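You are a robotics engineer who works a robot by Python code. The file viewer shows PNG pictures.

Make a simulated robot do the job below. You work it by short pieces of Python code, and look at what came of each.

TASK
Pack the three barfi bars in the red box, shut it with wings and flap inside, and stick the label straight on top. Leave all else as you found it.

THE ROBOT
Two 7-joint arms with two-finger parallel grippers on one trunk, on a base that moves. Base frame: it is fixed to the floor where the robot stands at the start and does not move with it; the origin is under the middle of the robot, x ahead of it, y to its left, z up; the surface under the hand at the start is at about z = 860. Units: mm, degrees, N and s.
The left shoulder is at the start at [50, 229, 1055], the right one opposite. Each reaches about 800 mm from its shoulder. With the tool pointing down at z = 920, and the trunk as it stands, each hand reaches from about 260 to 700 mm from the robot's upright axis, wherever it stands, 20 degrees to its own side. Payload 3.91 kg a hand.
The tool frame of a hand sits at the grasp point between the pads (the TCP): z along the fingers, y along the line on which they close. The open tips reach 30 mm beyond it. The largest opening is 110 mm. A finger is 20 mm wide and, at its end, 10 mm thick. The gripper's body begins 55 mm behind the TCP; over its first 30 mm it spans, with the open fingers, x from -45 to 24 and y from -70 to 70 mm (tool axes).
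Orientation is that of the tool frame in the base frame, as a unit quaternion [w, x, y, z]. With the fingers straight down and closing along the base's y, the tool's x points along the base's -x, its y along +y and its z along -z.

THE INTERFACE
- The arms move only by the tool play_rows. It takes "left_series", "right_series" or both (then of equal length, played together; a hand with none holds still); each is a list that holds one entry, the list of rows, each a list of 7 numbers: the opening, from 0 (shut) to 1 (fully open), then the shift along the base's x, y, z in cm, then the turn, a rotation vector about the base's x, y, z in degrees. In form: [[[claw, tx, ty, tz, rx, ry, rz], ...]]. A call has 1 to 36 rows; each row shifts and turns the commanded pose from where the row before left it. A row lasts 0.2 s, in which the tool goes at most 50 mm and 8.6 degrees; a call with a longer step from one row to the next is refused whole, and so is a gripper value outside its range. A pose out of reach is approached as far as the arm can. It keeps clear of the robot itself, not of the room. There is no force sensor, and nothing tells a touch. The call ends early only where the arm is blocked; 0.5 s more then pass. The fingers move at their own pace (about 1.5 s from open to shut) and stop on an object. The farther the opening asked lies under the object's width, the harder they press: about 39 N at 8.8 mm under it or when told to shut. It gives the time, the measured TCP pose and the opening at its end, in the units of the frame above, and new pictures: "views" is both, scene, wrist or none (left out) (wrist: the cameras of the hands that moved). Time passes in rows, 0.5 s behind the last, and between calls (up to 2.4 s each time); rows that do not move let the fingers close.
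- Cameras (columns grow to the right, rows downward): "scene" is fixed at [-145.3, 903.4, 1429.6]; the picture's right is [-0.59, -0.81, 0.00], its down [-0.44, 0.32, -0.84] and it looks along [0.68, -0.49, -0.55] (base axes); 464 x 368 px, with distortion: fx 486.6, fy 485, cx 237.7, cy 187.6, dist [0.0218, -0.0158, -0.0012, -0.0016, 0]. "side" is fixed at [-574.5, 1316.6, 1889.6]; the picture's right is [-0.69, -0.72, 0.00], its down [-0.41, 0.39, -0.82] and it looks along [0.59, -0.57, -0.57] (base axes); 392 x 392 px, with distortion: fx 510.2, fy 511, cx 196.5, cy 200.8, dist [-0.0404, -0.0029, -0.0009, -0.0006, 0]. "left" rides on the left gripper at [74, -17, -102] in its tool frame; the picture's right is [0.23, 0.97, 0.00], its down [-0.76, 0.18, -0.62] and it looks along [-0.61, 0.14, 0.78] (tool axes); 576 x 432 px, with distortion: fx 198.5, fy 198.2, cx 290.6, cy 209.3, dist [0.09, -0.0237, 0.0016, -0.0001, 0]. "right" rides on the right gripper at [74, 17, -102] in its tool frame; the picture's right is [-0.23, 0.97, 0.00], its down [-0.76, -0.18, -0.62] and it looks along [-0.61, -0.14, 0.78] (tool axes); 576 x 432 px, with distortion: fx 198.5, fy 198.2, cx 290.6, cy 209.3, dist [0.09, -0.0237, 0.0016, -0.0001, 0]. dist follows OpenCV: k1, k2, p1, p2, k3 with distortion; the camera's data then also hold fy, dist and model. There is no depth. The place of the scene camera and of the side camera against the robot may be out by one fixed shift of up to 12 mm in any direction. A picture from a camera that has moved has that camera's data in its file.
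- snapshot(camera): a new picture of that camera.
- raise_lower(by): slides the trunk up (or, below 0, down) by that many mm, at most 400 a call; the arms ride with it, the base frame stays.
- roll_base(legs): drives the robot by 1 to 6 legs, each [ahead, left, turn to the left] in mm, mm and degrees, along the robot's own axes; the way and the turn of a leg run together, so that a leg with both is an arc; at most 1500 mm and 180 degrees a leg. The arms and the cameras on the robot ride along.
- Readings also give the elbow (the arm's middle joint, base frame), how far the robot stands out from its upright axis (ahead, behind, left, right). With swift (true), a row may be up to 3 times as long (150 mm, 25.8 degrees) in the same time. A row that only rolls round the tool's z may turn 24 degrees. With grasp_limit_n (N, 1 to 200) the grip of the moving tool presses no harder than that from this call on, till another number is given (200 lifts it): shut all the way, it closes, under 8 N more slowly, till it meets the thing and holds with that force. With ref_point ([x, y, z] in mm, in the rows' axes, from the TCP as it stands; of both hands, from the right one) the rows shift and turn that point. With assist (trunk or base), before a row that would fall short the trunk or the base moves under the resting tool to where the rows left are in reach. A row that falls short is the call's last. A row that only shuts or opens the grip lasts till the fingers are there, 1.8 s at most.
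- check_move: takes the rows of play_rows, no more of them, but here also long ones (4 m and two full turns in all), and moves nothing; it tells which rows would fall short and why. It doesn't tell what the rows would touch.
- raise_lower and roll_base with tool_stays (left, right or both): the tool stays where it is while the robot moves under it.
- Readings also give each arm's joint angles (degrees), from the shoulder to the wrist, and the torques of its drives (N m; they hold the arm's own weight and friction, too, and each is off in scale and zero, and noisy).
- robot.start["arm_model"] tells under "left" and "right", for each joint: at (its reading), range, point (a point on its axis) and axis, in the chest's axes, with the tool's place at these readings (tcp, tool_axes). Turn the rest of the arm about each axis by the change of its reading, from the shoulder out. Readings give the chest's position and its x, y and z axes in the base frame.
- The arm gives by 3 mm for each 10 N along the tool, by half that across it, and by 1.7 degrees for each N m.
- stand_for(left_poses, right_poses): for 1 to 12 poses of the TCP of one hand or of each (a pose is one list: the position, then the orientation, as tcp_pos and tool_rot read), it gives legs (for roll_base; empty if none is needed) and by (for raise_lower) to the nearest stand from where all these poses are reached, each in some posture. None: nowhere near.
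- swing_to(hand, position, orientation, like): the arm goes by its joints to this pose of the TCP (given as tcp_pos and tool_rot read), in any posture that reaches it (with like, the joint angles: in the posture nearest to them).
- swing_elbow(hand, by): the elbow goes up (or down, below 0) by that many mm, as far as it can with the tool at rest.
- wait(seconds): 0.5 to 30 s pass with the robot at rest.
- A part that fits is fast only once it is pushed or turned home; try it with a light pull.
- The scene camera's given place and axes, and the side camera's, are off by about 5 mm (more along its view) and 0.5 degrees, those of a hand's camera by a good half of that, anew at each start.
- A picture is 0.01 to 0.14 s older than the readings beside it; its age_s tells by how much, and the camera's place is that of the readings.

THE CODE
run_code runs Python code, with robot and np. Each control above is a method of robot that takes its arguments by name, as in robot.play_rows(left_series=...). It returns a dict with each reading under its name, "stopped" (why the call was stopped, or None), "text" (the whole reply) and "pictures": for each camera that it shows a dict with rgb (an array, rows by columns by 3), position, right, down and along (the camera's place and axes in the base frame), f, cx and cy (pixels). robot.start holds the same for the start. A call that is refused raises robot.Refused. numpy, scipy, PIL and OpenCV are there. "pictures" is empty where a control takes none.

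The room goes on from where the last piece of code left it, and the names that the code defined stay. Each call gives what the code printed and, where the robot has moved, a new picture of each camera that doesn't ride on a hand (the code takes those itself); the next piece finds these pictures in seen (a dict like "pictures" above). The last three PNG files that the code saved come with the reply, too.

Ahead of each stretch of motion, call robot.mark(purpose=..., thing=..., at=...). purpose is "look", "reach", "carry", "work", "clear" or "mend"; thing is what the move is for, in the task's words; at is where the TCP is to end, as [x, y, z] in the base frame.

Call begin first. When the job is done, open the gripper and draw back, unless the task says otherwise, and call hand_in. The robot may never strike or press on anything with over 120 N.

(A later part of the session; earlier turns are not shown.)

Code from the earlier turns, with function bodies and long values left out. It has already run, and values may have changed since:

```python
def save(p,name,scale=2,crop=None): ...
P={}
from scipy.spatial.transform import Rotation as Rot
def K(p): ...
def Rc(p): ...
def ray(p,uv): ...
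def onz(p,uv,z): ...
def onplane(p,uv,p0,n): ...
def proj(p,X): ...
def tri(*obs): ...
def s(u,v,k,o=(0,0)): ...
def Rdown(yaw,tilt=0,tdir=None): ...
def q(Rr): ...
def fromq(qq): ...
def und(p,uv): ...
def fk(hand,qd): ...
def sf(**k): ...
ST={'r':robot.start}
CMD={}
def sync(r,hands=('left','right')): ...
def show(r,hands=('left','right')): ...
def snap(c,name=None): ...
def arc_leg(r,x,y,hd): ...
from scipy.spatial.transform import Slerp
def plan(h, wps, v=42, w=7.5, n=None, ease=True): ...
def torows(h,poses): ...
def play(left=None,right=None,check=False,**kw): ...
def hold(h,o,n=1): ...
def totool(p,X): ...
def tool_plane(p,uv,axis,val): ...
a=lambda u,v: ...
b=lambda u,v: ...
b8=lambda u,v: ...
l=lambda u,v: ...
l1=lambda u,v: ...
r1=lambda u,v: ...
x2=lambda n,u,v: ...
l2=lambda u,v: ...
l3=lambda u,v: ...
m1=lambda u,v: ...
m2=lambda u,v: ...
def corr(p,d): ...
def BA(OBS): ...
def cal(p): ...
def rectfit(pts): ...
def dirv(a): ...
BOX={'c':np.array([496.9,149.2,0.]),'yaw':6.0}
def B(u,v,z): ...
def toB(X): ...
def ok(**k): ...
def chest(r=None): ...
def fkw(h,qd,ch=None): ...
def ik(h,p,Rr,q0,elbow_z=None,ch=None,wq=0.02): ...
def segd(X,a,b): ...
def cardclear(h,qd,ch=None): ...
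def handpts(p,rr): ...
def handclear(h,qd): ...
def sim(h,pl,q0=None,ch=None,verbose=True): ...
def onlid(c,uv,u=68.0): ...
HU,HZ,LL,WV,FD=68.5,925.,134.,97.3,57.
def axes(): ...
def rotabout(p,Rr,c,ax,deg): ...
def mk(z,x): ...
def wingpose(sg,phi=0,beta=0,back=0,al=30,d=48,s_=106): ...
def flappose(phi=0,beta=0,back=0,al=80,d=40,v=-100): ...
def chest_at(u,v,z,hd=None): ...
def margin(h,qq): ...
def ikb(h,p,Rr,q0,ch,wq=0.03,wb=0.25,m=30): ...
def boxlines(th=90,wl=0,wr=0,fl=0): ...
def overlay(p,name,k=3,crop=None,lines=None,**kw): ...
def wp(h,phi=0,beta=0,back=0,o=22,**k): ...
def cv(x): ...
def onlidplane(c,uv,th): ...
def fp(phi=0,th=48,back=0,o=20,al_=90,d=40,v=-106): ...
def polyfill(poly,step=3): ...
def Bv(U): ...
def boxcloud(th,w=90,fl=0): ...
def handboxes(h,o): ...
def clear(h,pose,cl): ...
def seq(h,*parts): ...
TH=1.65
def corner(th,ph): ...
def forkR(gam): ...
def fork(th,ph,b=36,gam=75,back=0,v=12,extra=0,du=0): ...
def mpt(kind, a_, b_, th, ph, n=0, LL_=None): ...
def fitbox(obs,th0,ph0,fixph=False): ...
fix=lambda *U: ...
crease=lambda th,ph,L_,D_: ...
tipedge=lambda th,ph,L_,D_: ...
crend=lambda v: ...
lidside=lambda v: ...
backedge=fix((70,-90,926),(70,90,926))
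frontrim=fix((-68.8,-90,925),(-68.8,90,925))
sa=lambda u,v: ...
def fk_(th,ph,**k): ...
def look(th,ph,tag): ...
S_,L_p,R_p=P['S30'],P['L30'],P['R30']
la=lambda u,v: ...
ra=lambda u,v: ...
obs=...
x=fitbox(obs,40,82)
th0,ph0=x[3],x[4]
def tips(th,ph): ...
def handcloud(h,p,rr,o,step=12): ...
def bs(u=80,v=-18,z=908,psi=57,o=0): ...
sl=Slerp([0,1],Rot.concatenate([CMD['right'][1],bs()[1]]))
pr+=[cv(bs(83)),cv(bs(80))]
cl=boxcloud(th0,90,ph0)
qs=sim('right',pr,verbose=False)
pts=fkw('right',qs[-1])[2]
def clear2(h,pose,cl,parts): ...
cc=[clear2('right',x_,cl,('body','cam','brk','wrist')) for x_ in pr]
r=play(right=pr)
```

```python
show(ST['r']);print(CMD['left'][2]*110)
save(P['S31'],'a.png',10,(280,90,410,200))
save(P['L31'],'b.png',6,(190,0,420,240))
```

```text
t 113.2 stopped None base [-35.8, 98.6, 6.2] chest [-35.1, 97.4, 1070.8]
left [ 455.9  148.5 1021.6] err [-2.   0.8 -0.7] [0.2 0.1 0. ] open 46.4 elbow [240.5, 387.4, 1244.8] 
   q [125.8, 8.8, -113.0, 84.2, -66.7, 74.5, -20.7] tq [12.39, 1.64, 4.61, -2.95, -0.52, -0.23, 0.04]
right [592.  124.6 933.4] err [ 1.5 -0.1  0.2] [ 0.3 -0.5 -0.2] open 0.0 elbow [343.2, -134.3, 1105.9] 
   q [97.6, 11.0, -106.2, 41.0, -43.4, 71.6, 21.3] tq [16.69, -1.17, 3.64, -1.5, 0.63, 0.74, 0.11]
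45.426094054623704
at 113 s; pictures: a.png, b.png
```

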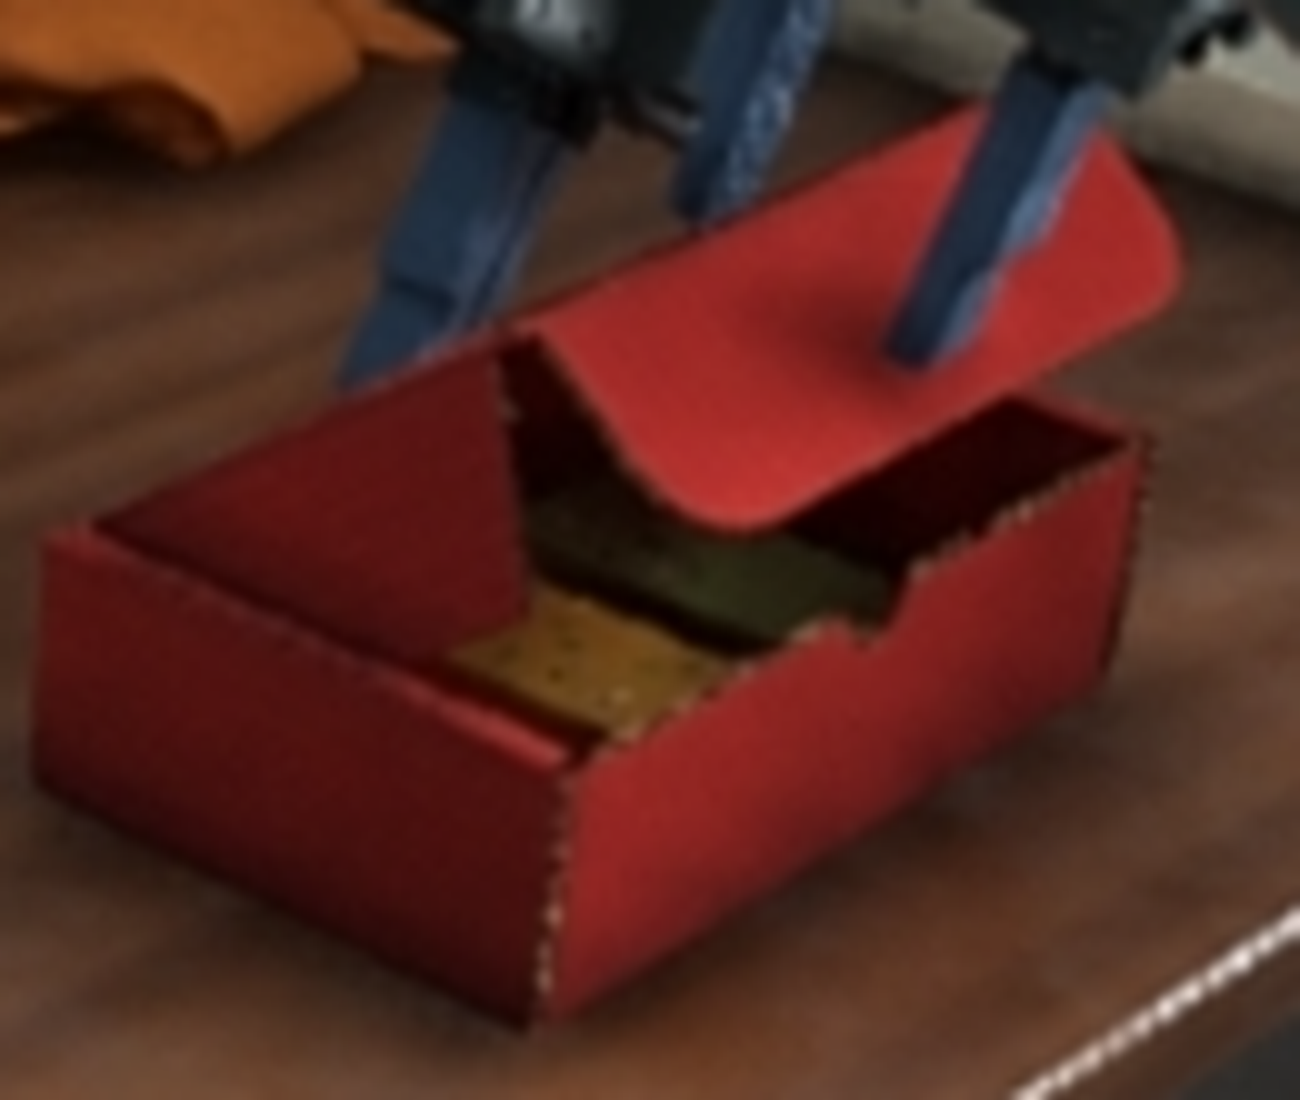

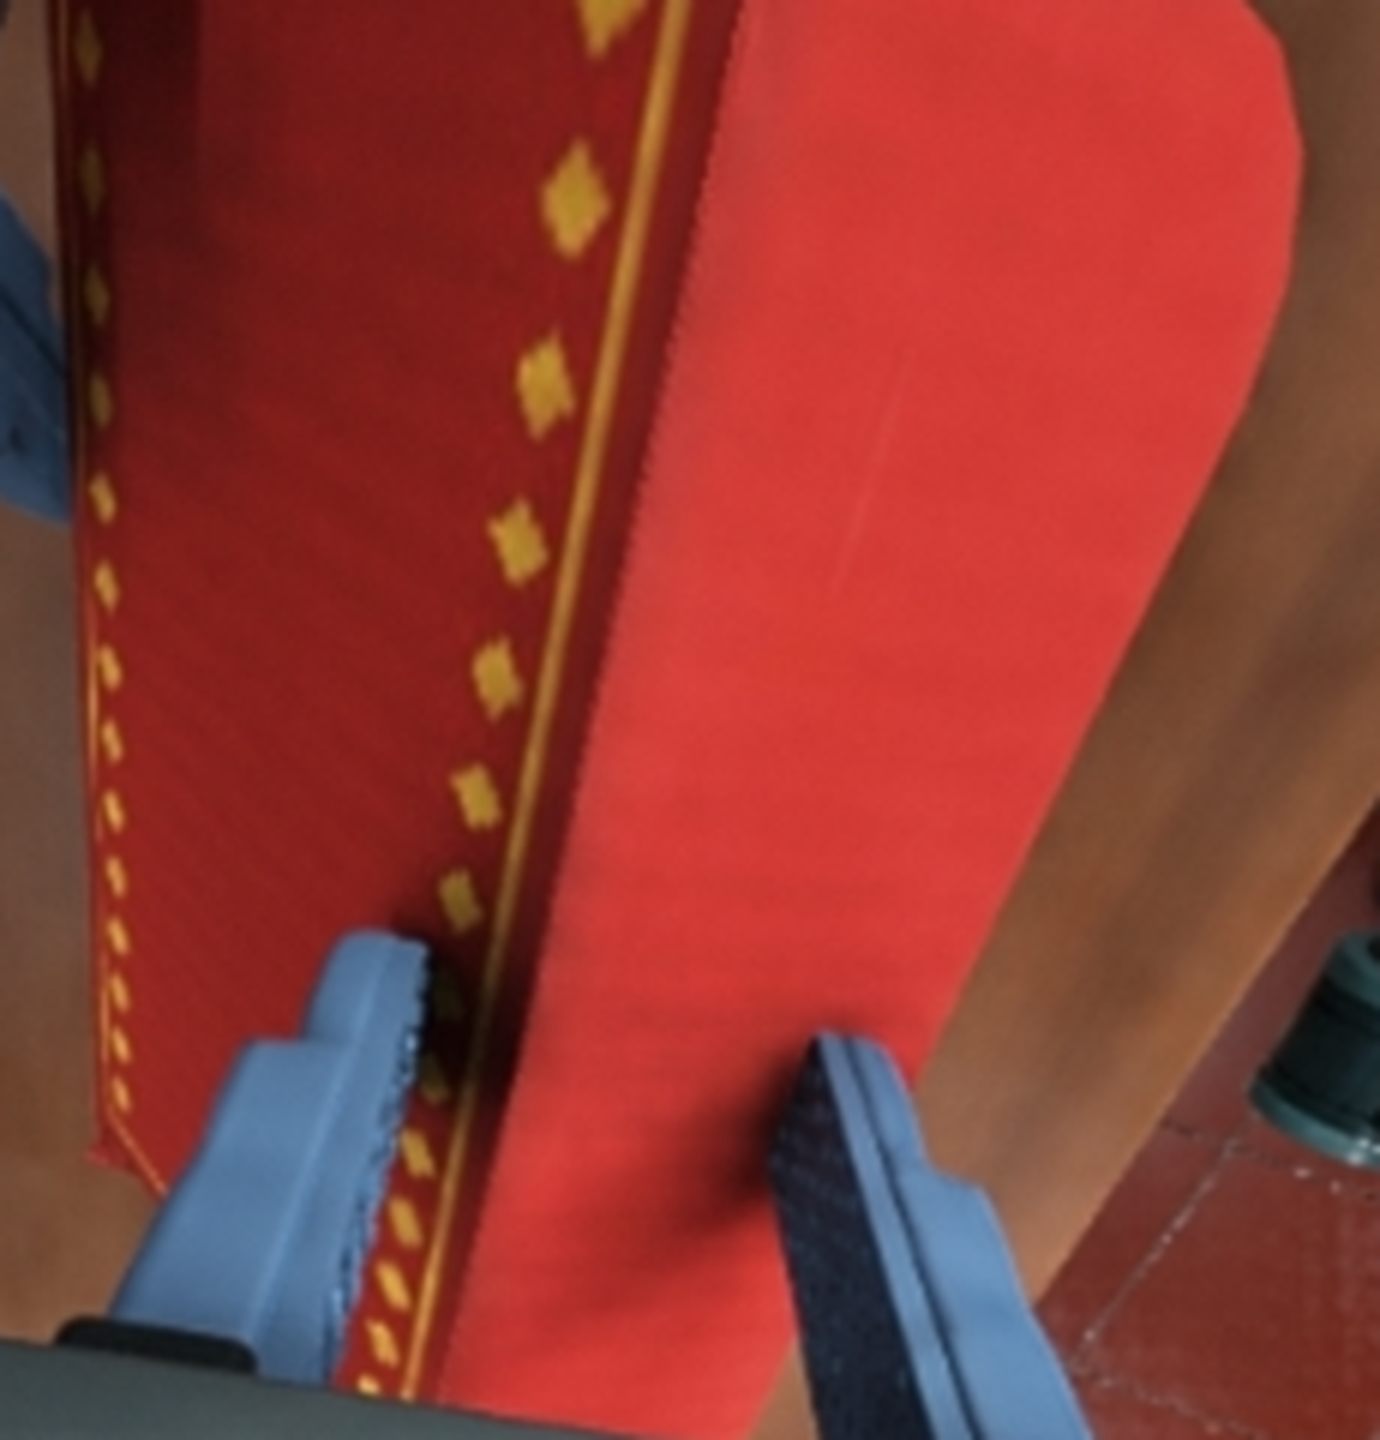

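```python
S_,L_p,R_p=P['S31'],P['L31'],P['R31']
rb=lambda u,v:s(u,v,3,(150,0))
obs=[(S_,sa(575,762),fix((-69.5,108,925)),.5),(S_,sa(532,1032),fix((-70.5,108.7,862)),.7),(S_,sa(1150,438),fix((-69.5,-108,925)),.5),(S_,sa(31,783),fix((70.3,108.7,862)),.7),(S_,sa(43,535),fix((70.3,108.7,925)),.6),
(S_,sa(535,325),crend(94),.7),(S_,sa(800,193),crease,.6),(S_,sa(900,461),tipedge,.6),(S_,sa(1100,343),tipedge,.6),
(L_p,la(745,20),crease,1),(L_p,la(592,720),crease,1),(L_p,la(440,1390),crease,1),(L_p,la(1248,400),tipedge,1),(L_p,la(945,1030),tipedge,1),(L_p,la(50,50),backedge,.7),(L_p,la(95,1000),backedge,.7),
(R_p,rb(238,456),fix((70.3,108.7,861)),1.5),(R_p,rb(897,492),fix((70.3,-108.7,861)),1.5),(R_p,rb(102,538),fix((70.3,108.7,925)),1.5)]
x=fitbox(obs,37,76)
BOX['c']=B(x[0],x[1],0);BOX['yaw']+=x[2];th0,ph0=x[3],x[4]
tips(th0,ph0);print(BOX,toB(ST['r']['right_tcp_pos']))
```

```text
fit [  2.8  -0.4  -0.4  37.6  74.1 132.3  57.3] res [ 0.3  1.1  1.9 -0.3  2.9 -0.3  2.2 -0.4  3.  -0.3 -0.6 -0.4  0.2 -1.   0.5  0.4  0.1 -0.1  0.4 -0.4 -1.7 -2.4 -1.6 -0.1 -1.5 -0.3 -1.4 -0.5]
F [-68.2   5.9 986.6] along 36.8 gap 1.8 | R [-23.3   6.7 998.6] along 14.8 gap 0.7
{'c': array([509.7, 148.8,   0. ]), 'yaw': np.float64(6.759694619509985)} [ 78.9 -33.7 933.4]
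at 113 s; pictures: none, as the robot has not moved
```

```python
def fork2(th,ph,b=37,w=46.2,gF=1.8,gR=0.7,v=6.3):
    C,ld,ln,fd,fn=corner(th,ph);F=C+b*fd+(TH+gF)*fn;R0=C+(TH+gR)*ln
    d=R0-F;a_=-(d@ld)+np.sqrt((d@ld)**2-d@d+w*w);Rr=R0+a_*ld
    y=(Rr-F)/w;gam=np.degrees(np.arctan2(y[0],y[1]));g=np.radians(gam);z=np.array([np.cos(g),-np.sin(g)])
    m=(F+Rr)/2-30*z
    return B(m[0],v,m[1]),forkR(gam),gam,a_
ERR=np.array(ST['r']['left_tcp_pos'])-CMD['left'][0]
def f2(th,ph,**k):
    p,rr,gam,a_=fork2(th,ph,**k);return (p-ERR,rr,CMD['left'][2])
path=[(37.4,78),(37,83),(36.3,88),(35.3,93),(34,97.5),(32.3,101),(30.3,103.5),(28.5,105)]
for a_ in [(th0,ph0)]+path+[(24,105),(19,104)]:
    p,rr,gam,al_=fork2(*a_);C,ld,ln,fd,fn=corner(*a_);print(a_,toB(p),round(gam,1),round(al_,1),C+FD*fd+TH*fn)
pl=[f2(*a_) for a_ in path]
assert ok(left=pl)
robot.mark(purpose='work',thing='flap of the red box',at=f2(19,104)[0].tolist())
r=play(left=pl)
tips(*path[-1]);look(*path[-1],'32')
```

```text
(np.float64(37.55592327137016), np.float64(74.1004399259035)) [ -54.2    6.3 1021.6] 74.4 14.2 [-83.3 973.1]
(37.4, 78) [ -54.1    6.3 1019.6] 72.4 15.5 [-81.1 969.6]
(37, 83) [ -53.9    6.3 1016.6] 70.2 17.4 [-78.1 964.9]
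(36.3, 88) [ -53.6    6.3 1013. ] 68.2 19.7 [-74.9 959.7]
(35.3, 93) [ -53.     6.3 1008.8] 66.6 22.5 [-71.5 954.3]
(34, 97.5) [ -52.5    6.3 1004.4] 65.3 25.4 [-68.3 948.8]
(32.3, 101) [-52.6   6.3 999.7] 64.0 27.9 [-65.7 943.3]
(30.3, 103.5) [-53.3   6.3 994.7] 62.4 29.8 [-64.  937.8]
(28.5, 105) [-54.3   6.3 990.5] 61.0 31.0 [-62.9 933.2]
(24, 105) [-59.1   6.3 980.7] 56.5 31.0 [-63.1 922.9]
(19, 104) [-64.2   6.3 969.4] 51.2 30.2 [-63.4 911.5]
8 rows: every row is in reach
NOTE ["left joints allow a turn about the tool's z of: [160.0, -180.0]"]
t 115.1 stopped None base [-35.9, 98.5, 6.2] chest [-36.6, 97.2, 1069.4]
left [454.5 146.1 991.8] err [-2.5 -1.7  0.6] [-0.1  0.2 -0.2] open 46.5 elbow [227.9, 384.3, 1256.0] 
   q [129.5, 8.6, -119.4, 98.1, -82.4, 61.5, -4.7] tq [12.22, 1.75, 3.49, -3.48, -0.96, 0.08, 0.09]
F [-61.1   3.8 954.3] along 36.0 gap 3.2 | R [-20.3   3.7 976.7] along 29.8 gap 1.4
at 115 s; pictures: scene, side, right.png, left.png, b.png
```

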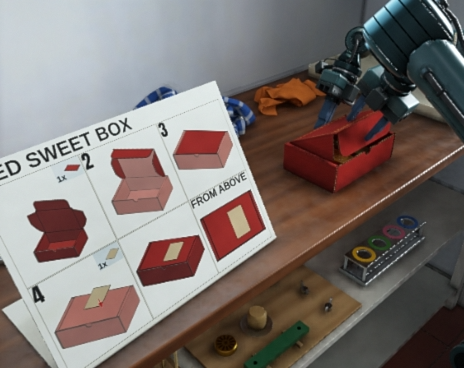

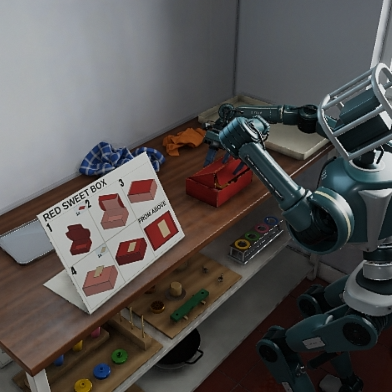

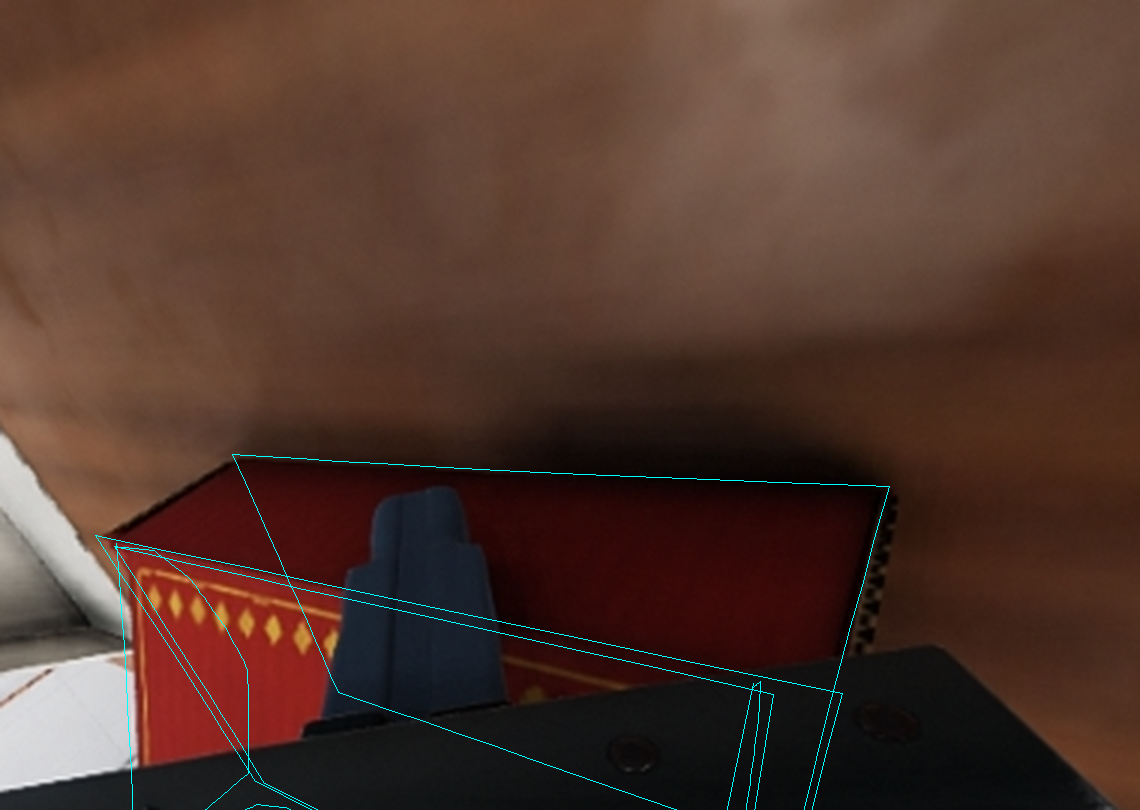

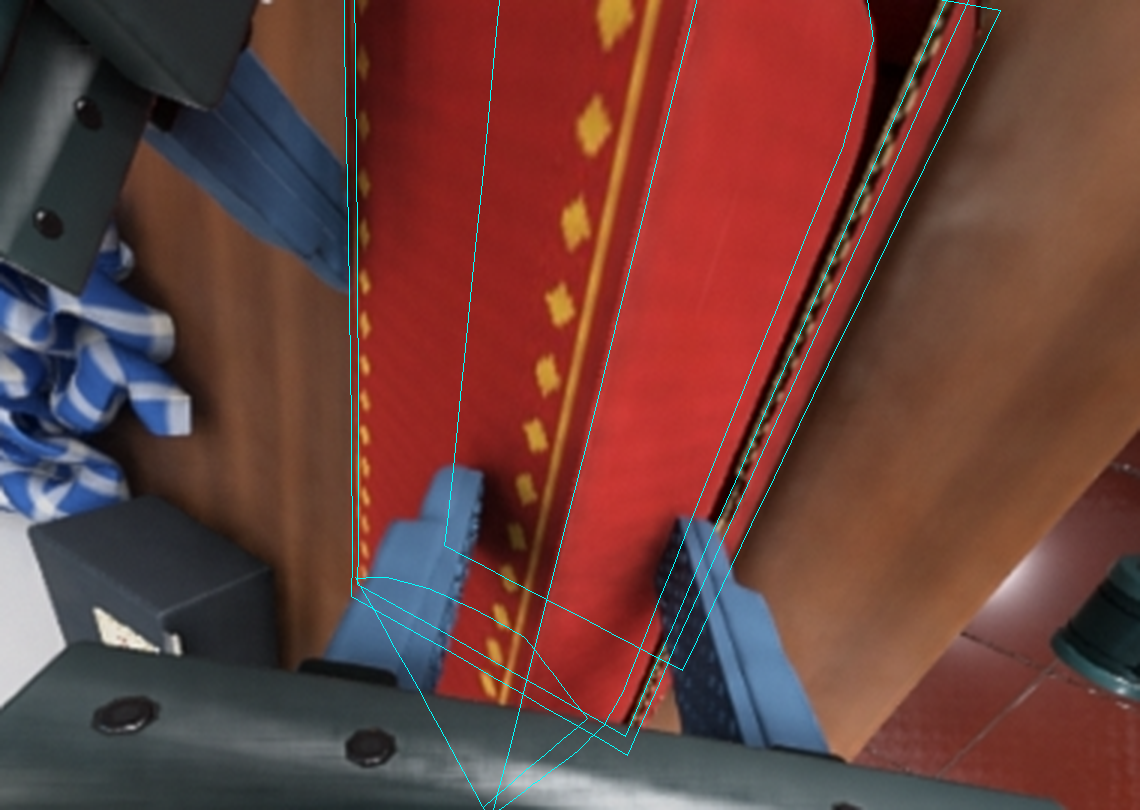

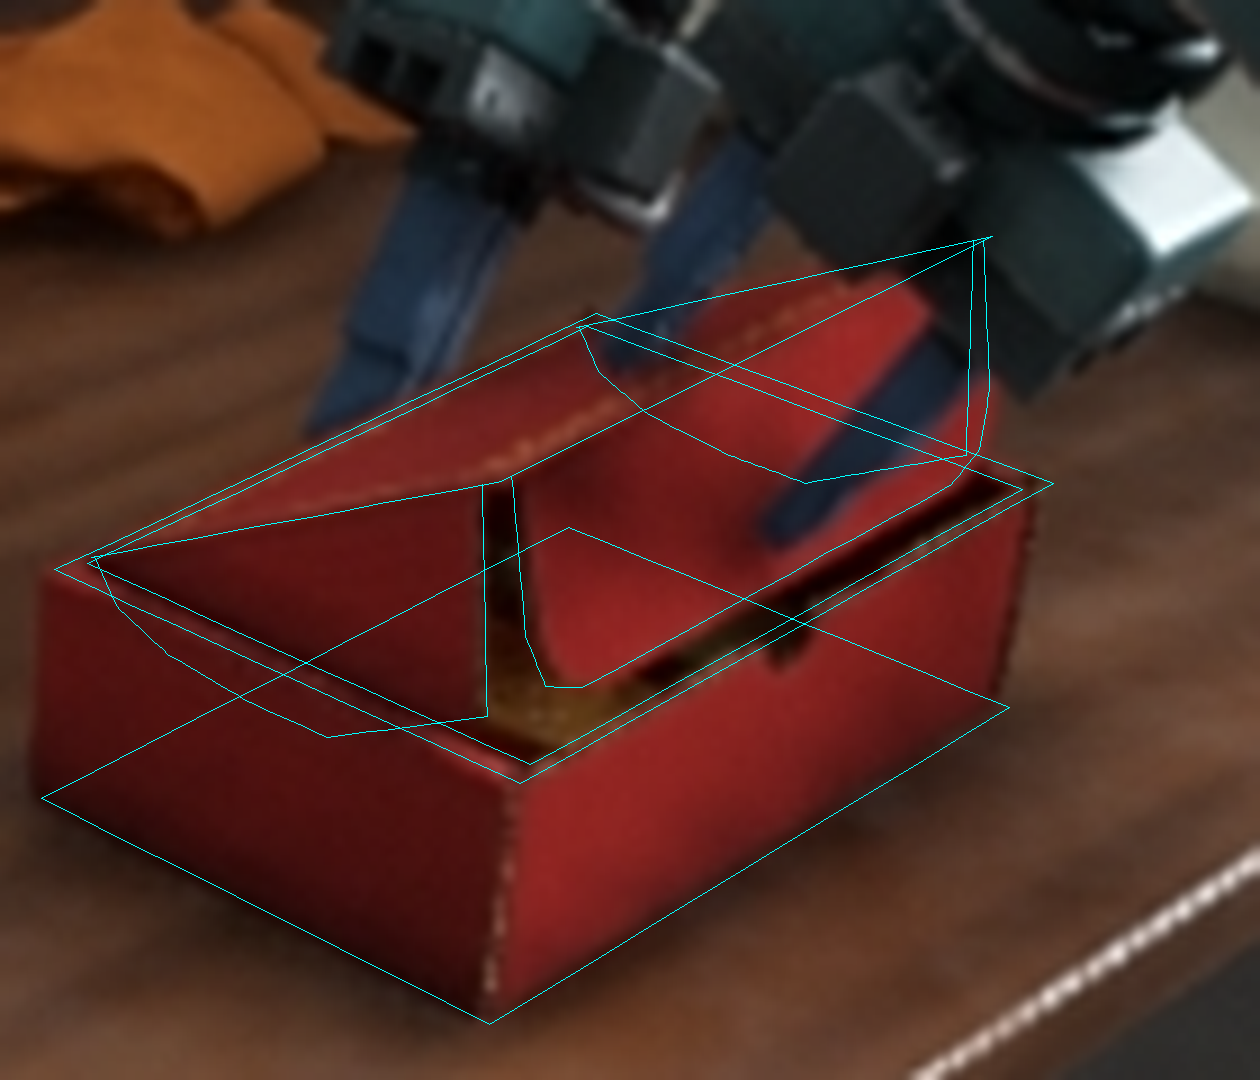

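```python
path=[(28.3,109),(27,109.5),(24.5,109.3),(22,108.5),(20.5,107.5)]
for a_ in path:
    p,rr,gam,al_=fork2(*a_);C,ld,ln,fd,fn=corner(*a_);print(a_,toB(p),round(gam,1),round(al_,1),C+FD*fd+TH*fn)
pl=[f2(*a_) for a_ in path]
assert ok(left=pl)
r=play(left=pl)
tips(20.5,104);look(20.5,104,'33')
```

```text
(28.3, 109) [-51.3   6.3 989.2] 62.0 34.4 [-59.  931.8]
(27, 109.5) [-52.3   6.3 986.4] 60.8 34.8 [-58.6 928.9]
(24.5, 109.3) [-55.    6.3 981.1] 58.3 34.6 [-58.9 923.3]
(22, 108.5) [-58.    6.3 975.7] 55.5 34.0 [-59.5 917.8]
(20.5, 107.5) [-60.2   6.3 972.5] 53.7 33.1 [-60.2 914.6]
5 rows: every row is in reach
NOTE ["left joints allow a turn about the tool's z of: [180.0, -160.0]"]
t 116.5 stopped None base [-35.8, 98.6, 6.2] chest [-36.5, 97.1, 1069.5]
left [449.3 146.6 973.3] err [-1.9 -0.5  0.1] [-0.  -0.1 -0.2] open 46.0 elbow [225.4, 374.4, 1263.1] 
   q [131.0, 6.8, -123.0, 104.8, -94.0, 57.7, 8.2] tq [10.58, 1.25, 3.98, -2.83, -0.43, 0.2, 0.11]
F [-61.    4.9 935.5] along 36.3 gap -0.4 | R [-23.9   4.8 962.8] along 32.7 gap 1.4
at 117 s; pictures: scene, side, right.png, left.png, b.png
```

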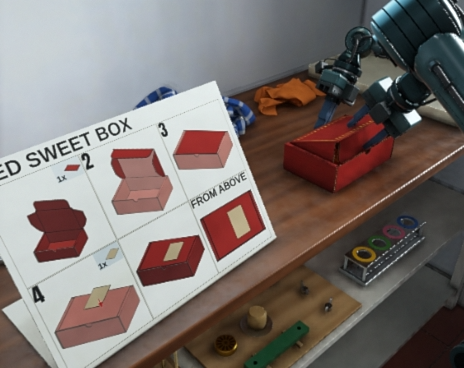

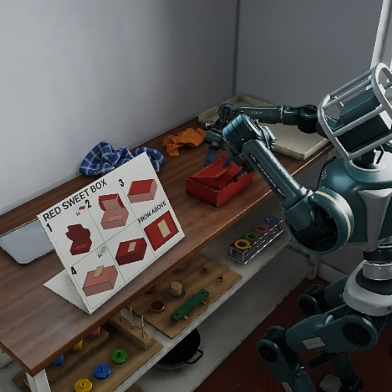

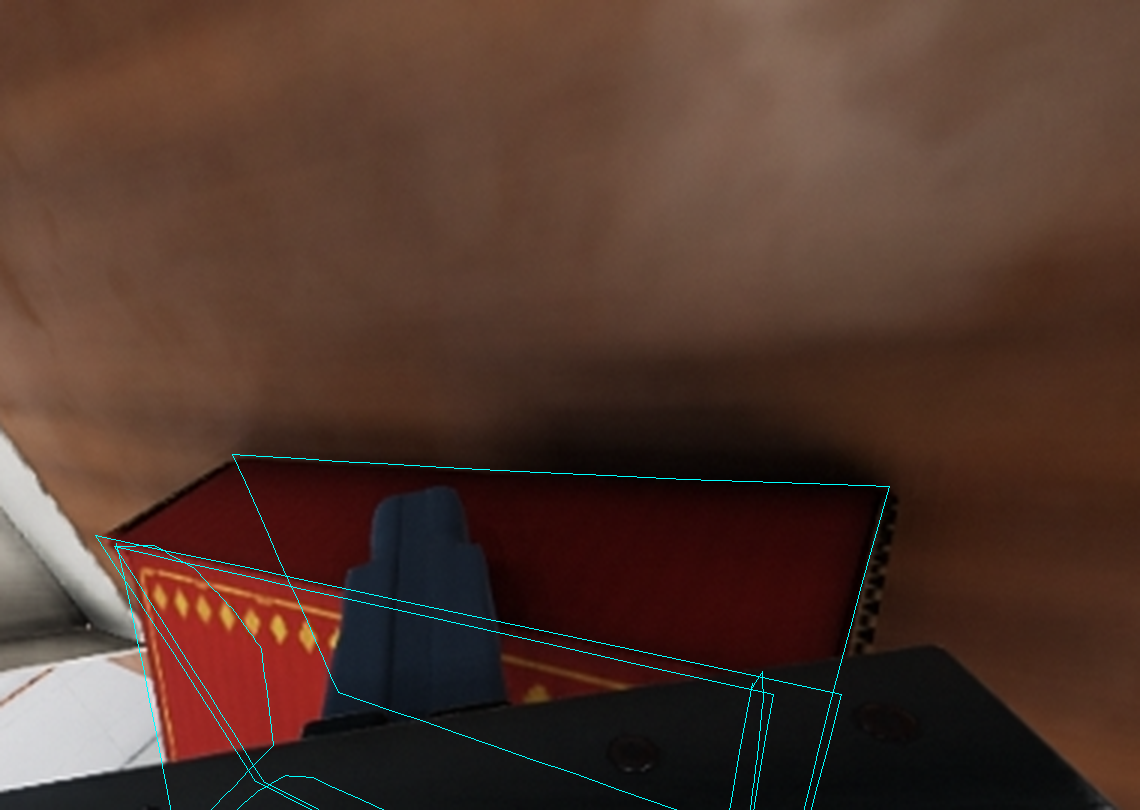

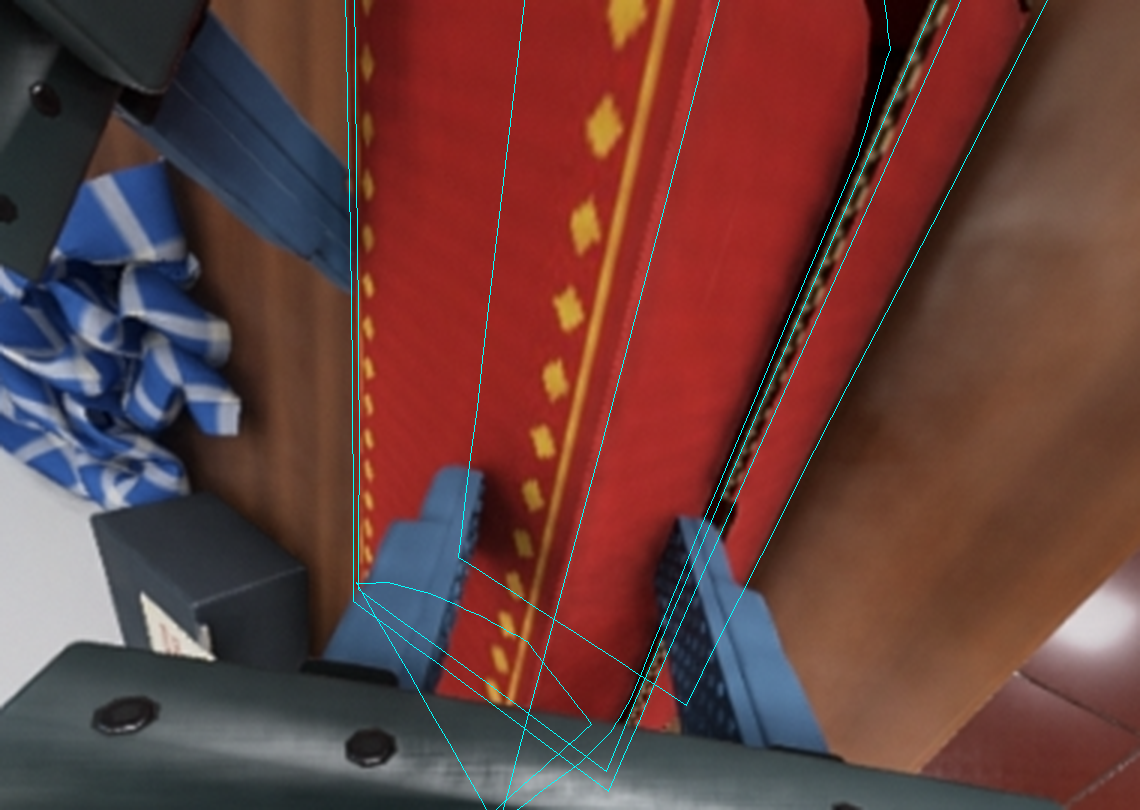

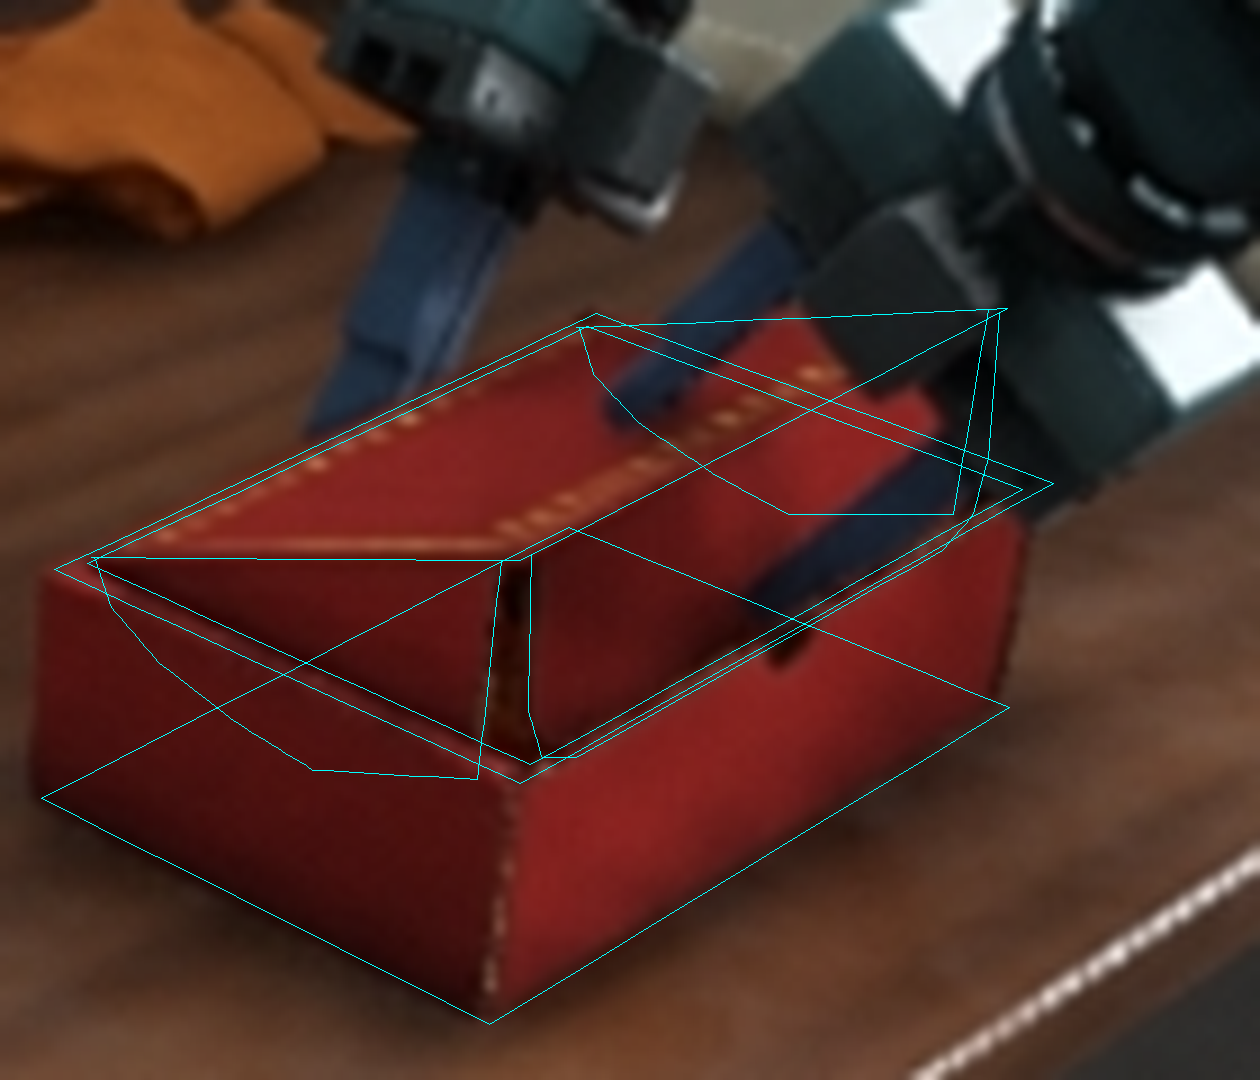

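```python
ERR=np.array(ST['r']['left_tcp_pos'])-CMD['left'][0]
def press(th,gam,a_=33,w=46,gR=1.2,v=5,up=0):
    C,ld,ln,fd,fn=corner(th,90);Rr=C+a_*ld+(TH+gR)*ln;g=np.radians(gam);z=np.array([np.cos(g),-np.sin(g)]);y=np.array([np.sin(g),np.cos(g)])
    m=Rr-w/2*y-30*z
    return (B(m[0],v,m[1]+up)-ERR,forkR(gam),CMD['left'][2])
path=[(20,59),(18.5,66),(16,73),(12,79),(7.5,82),(3.5,82),(0.5,82),(-1.5,82),(-1.5,82),(-1.5,82)]
pl=[press(*a_) for a_ in path]
for a_,x_ in zip(path,pl):
    cl=boxcloud(a_[0],90,90+max(a_[0],0)*.5);print(a_,toB(x_[0]+ERR),clear2('left',(x_[0]+ERR,x_[1],x_[2]),{k:cl[k] for k in('walls','flap')},('f+tip','f-tip','f+','f-','body')))
assert ok(left=pl)
robot.mark(purpose='work',thing='lid of the red box',at=pl[-1][0].tolist())
r=play(left=pl)
tips(0,90);look(0,90,'34')
```

```text
(20, 59) [-59.2   5.  975.6] {'walls': np.float64(8.3), 'flap': np.float64(-0.1)}
(18.5, 66) [-58.2   5.  977.3] {'walls': np.float64(13.2), 'flap': np.float64(3.6)}
(16, 73) [-57.1   5.  977.1] {'walls': np.float64(16.2), 'flap': np.float64(6.8)}
(12, 79) [-56.5   5.  973.5] {'walls': np.float64(15.2), 'flap': np.float64(9.0)}
(7.5, 82) [-56.7   5.  967.3] {'walls': np.float64(10.9), 'flap': np.float64(10.0)}
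(3.5, 82) [-57.6   5.  960.4] {'walls': np.float64(6.4), 'flap': np.float64(10.4)}
(0.5, 82) [-57.9   5.  955.2] {'walls': np.float64(5.7), 'flap': np.float64(10.7)}
(-1.5, 82) [-58.    5.  951.8] {'walls': np.float64(6.3), 'flap': np.float64(10.8)}
(-1.5, 82) [-58.    5.  951.8] {'walls': np.float64(6.3), 'flap': np.float64(10.8)}
(-1.5, 82) [-58.    5.  951.8] {'walls': np.float64(6.3), 'flap': np.float64(10.8)}
10 rows: every row is in reach
NOTE ["left joints allow a turn about the tool's z of: [150.0, -210.0]"]
t 118.6 stopped None base [-35.9, 98.6, 6.2] chest [-37.2, 97.6, 1071.3]
left [452.  146.1 951.4] err [-1.4 -1.4 -0.2] [ 0.4 -0.8  0.2] open 45.7 elbow [260.9, 385.1, 1215.6] 
   q [119.1, 7.7, -116.4, 84.4, -66.3, 70.6, -21.5] tq [11.95, 0.27, 5.07, -1.65, 0.07, -0.12, 0.04]
F [-75.6   4.2 918.3] along 6.7 gap 10.0 | R [-30.5   4.3 925.2] along 33.5 gap -1.4
at 119 s; pictures: scene, side, right.png, left.png, b.png
```

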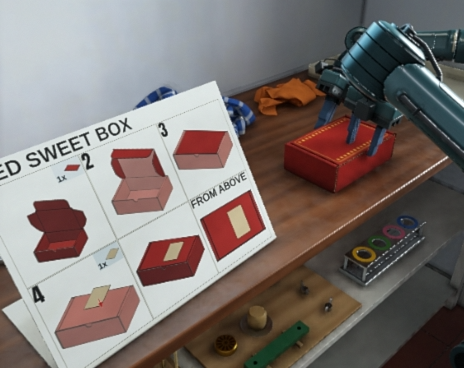

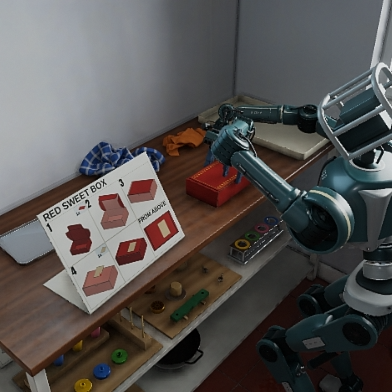

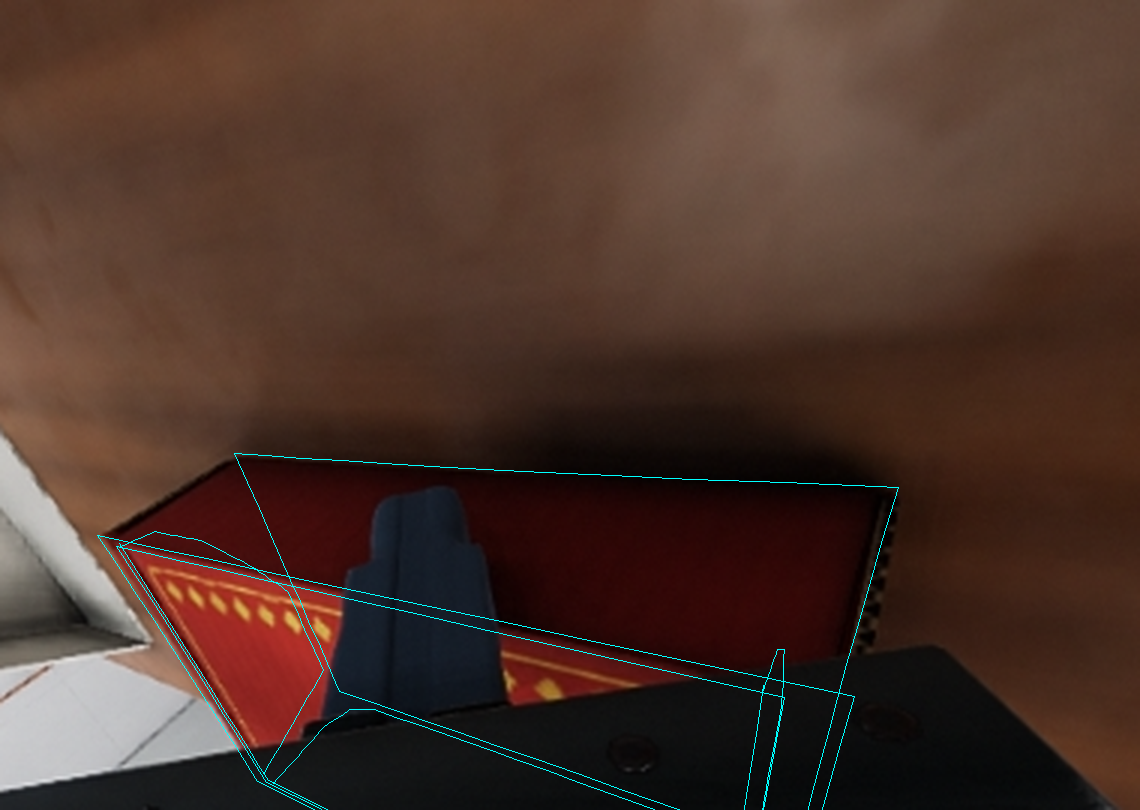

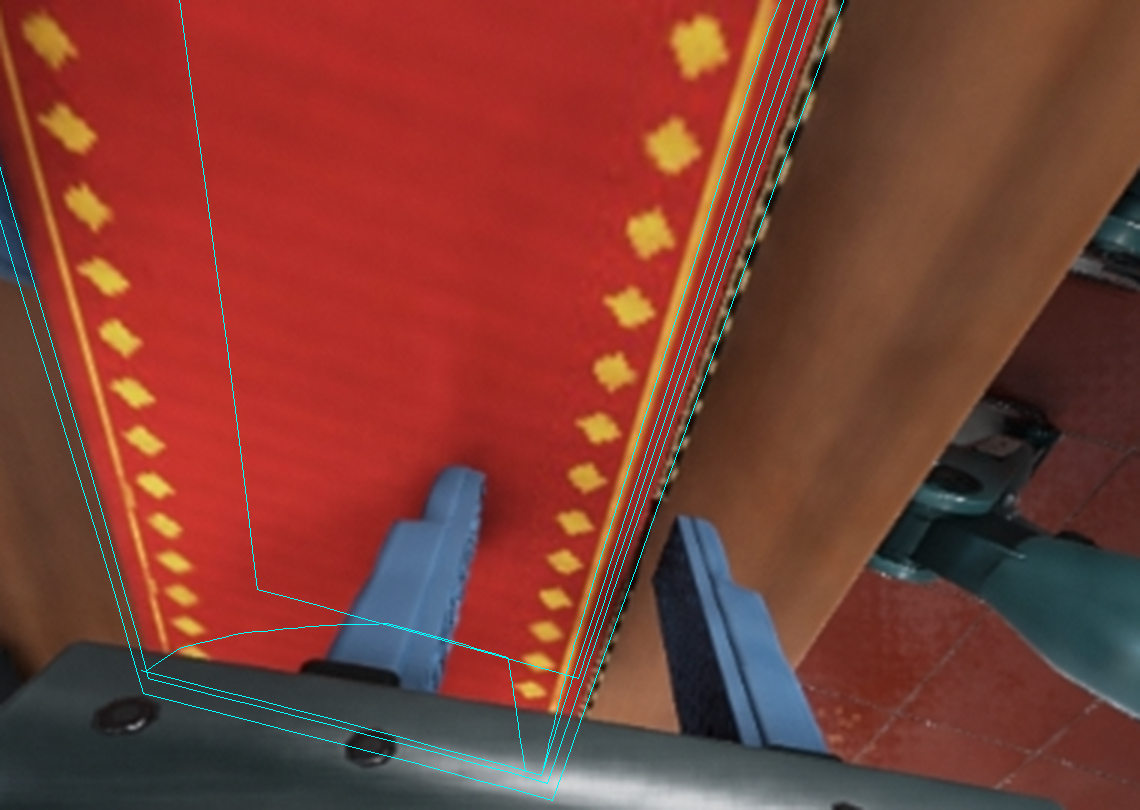

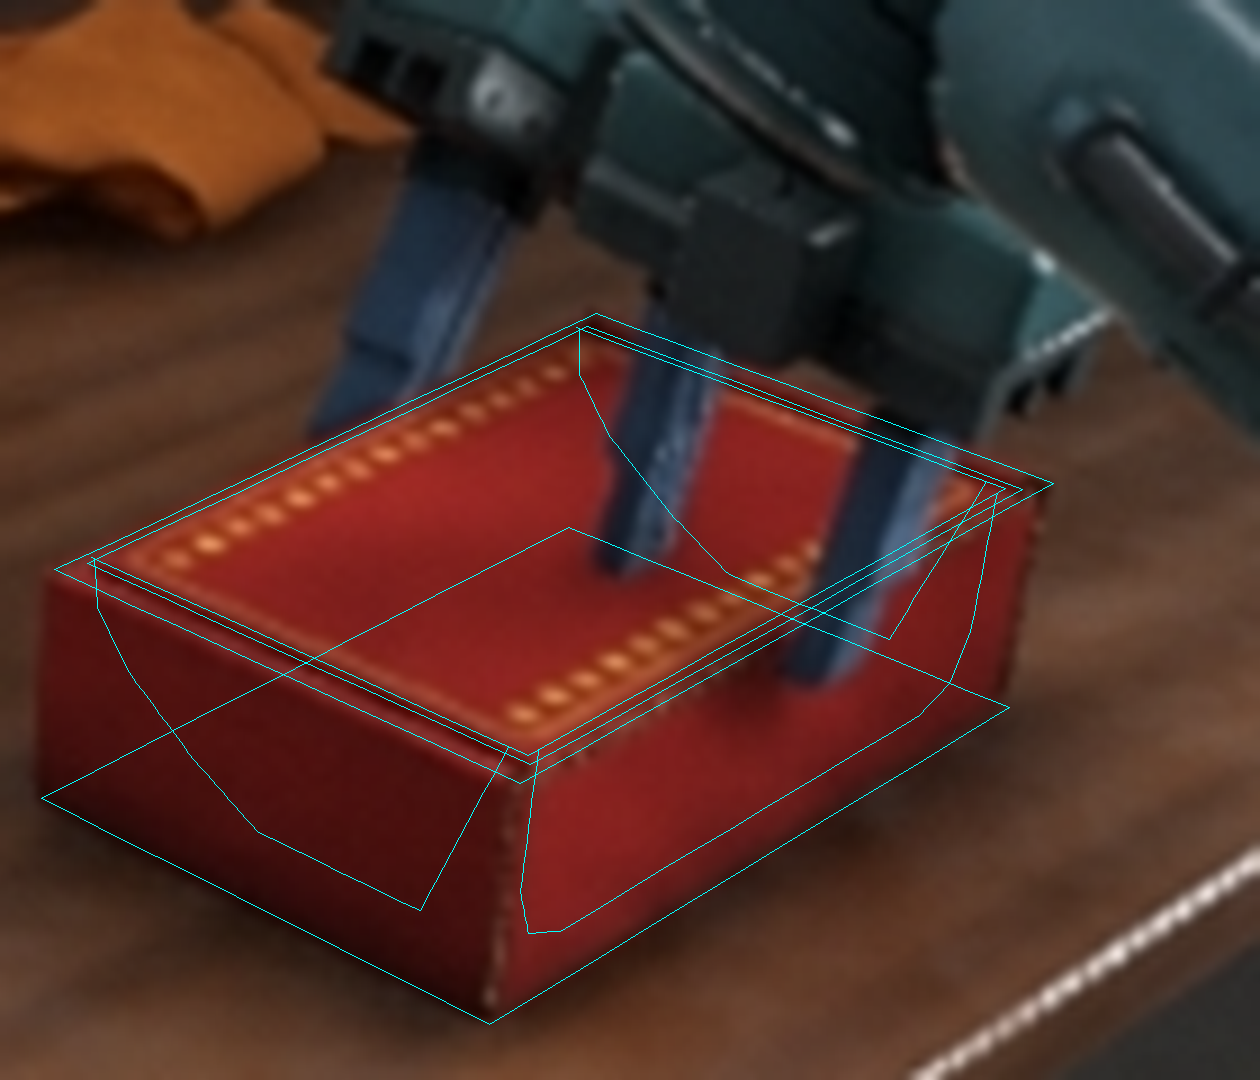

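```python
n11=lambda u,v:('L11',s(u,v,9,(200,85)));n18=lambda u,v:('L18',s(u,v,9,(0,115)));n21=lambda u,v:('L21',s(u,v,3,(100,0)))
LO={'FL':[m1(380,245),m2(597,138),n11(765,392),n18(866,952),n21(146,60)],
'FR':[m1(192,452),m2(256,110),n11(508,182),n18(900,538),n21(314,125)],
'BR':[m1(420,590),m2(280,557),n11(284,525),n18(66,372),n21(385,33)],
'BL':[m1(615,405),m2(572,575),n11(525,690),n18(72,822)],
'hFRtop':[m2(120,278),n11(288,228),n18(608,270),n21(413,118)],
'hFRbot':[n11(362,88),n18(1020,312),n21(413,280)],
'barR':[m2(155,236),n11(352,213),n18(692,348),n21(386,118)],
'barL':[m2(692,272),n11(765,535),n18(662,1048)]}
LP={}
for k,o_ in LO.items():
    X,e=tri(*[(cal(P[n]),uv) for n,uv in o_]);LP[k]=X;print(k,X,e)
print(np.linalg.norm(LP['FL']-LP['FR']),np.linalg.norm(LP['FL']-LP['BL']),np.linalg.norm(LP['FR']-LP['BR']))
d=(LP['BL']+LP['BR']-LP['FL']-LP['FR']);print(np.degrees(np.arctan2(d[1],d[0])));d=(LP['BL']-LP['BR']+LP['FL']-LP['FR']);print(np.degrees(np.arctan2(d[1],d[0]))-90)
save(P['L21'],'a.png',10,(130,0,270,100))
```

```text
FL [644.8 445.8 931.8] [[-0.6, -0.2], [-0.1, -0.1], [-0.1, 0.2], [-1.5, 0.4], [0.1, 0.4]]
FR [648.7 384.1 932.7] [[-0.4, -0.6], [-0.0, -0.3], [0.0, -0.1], [-2.4, 0.0], [0.9, 0.2]]
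BR [741.1 390.6 933.3] [[-0.6, -0.8], [-0.1, -0.1], [0.1, 0.1], [-3.8, -0.9], [0.3, 0.2]]
BL [738.7 452.9 930.6] [[-0.5, -0.6], [0.1, 0.2], [-0.1, -0.5], [-2.8, -0.0]]
hFRtop [685.5 358.7 931.1] [[0.0, -0.1], [0.2, -0.6], [-2.4, -0.5], [-0.2, 0.5]]
hFRbot [683.9 358.5 861.8] [[0.3, -0.6], [-1.7, -0.5], [-0.3, 0.4]]
barR [674.6 365.9 932.1] [[0.2, -0.6], [-0.1, -0.2], [-2.3, -0.2], [0.2, 0.6]]
barL [669.2 468.3 927.7] [[0.2, 0.1], [0.1, -0.4], [-0.8, -0.1]]
61.87423815809118 94.13419179167846 92.7071232326986
4.184108076197744
2.897050384482938
at 119 s; pictures: a.png
```

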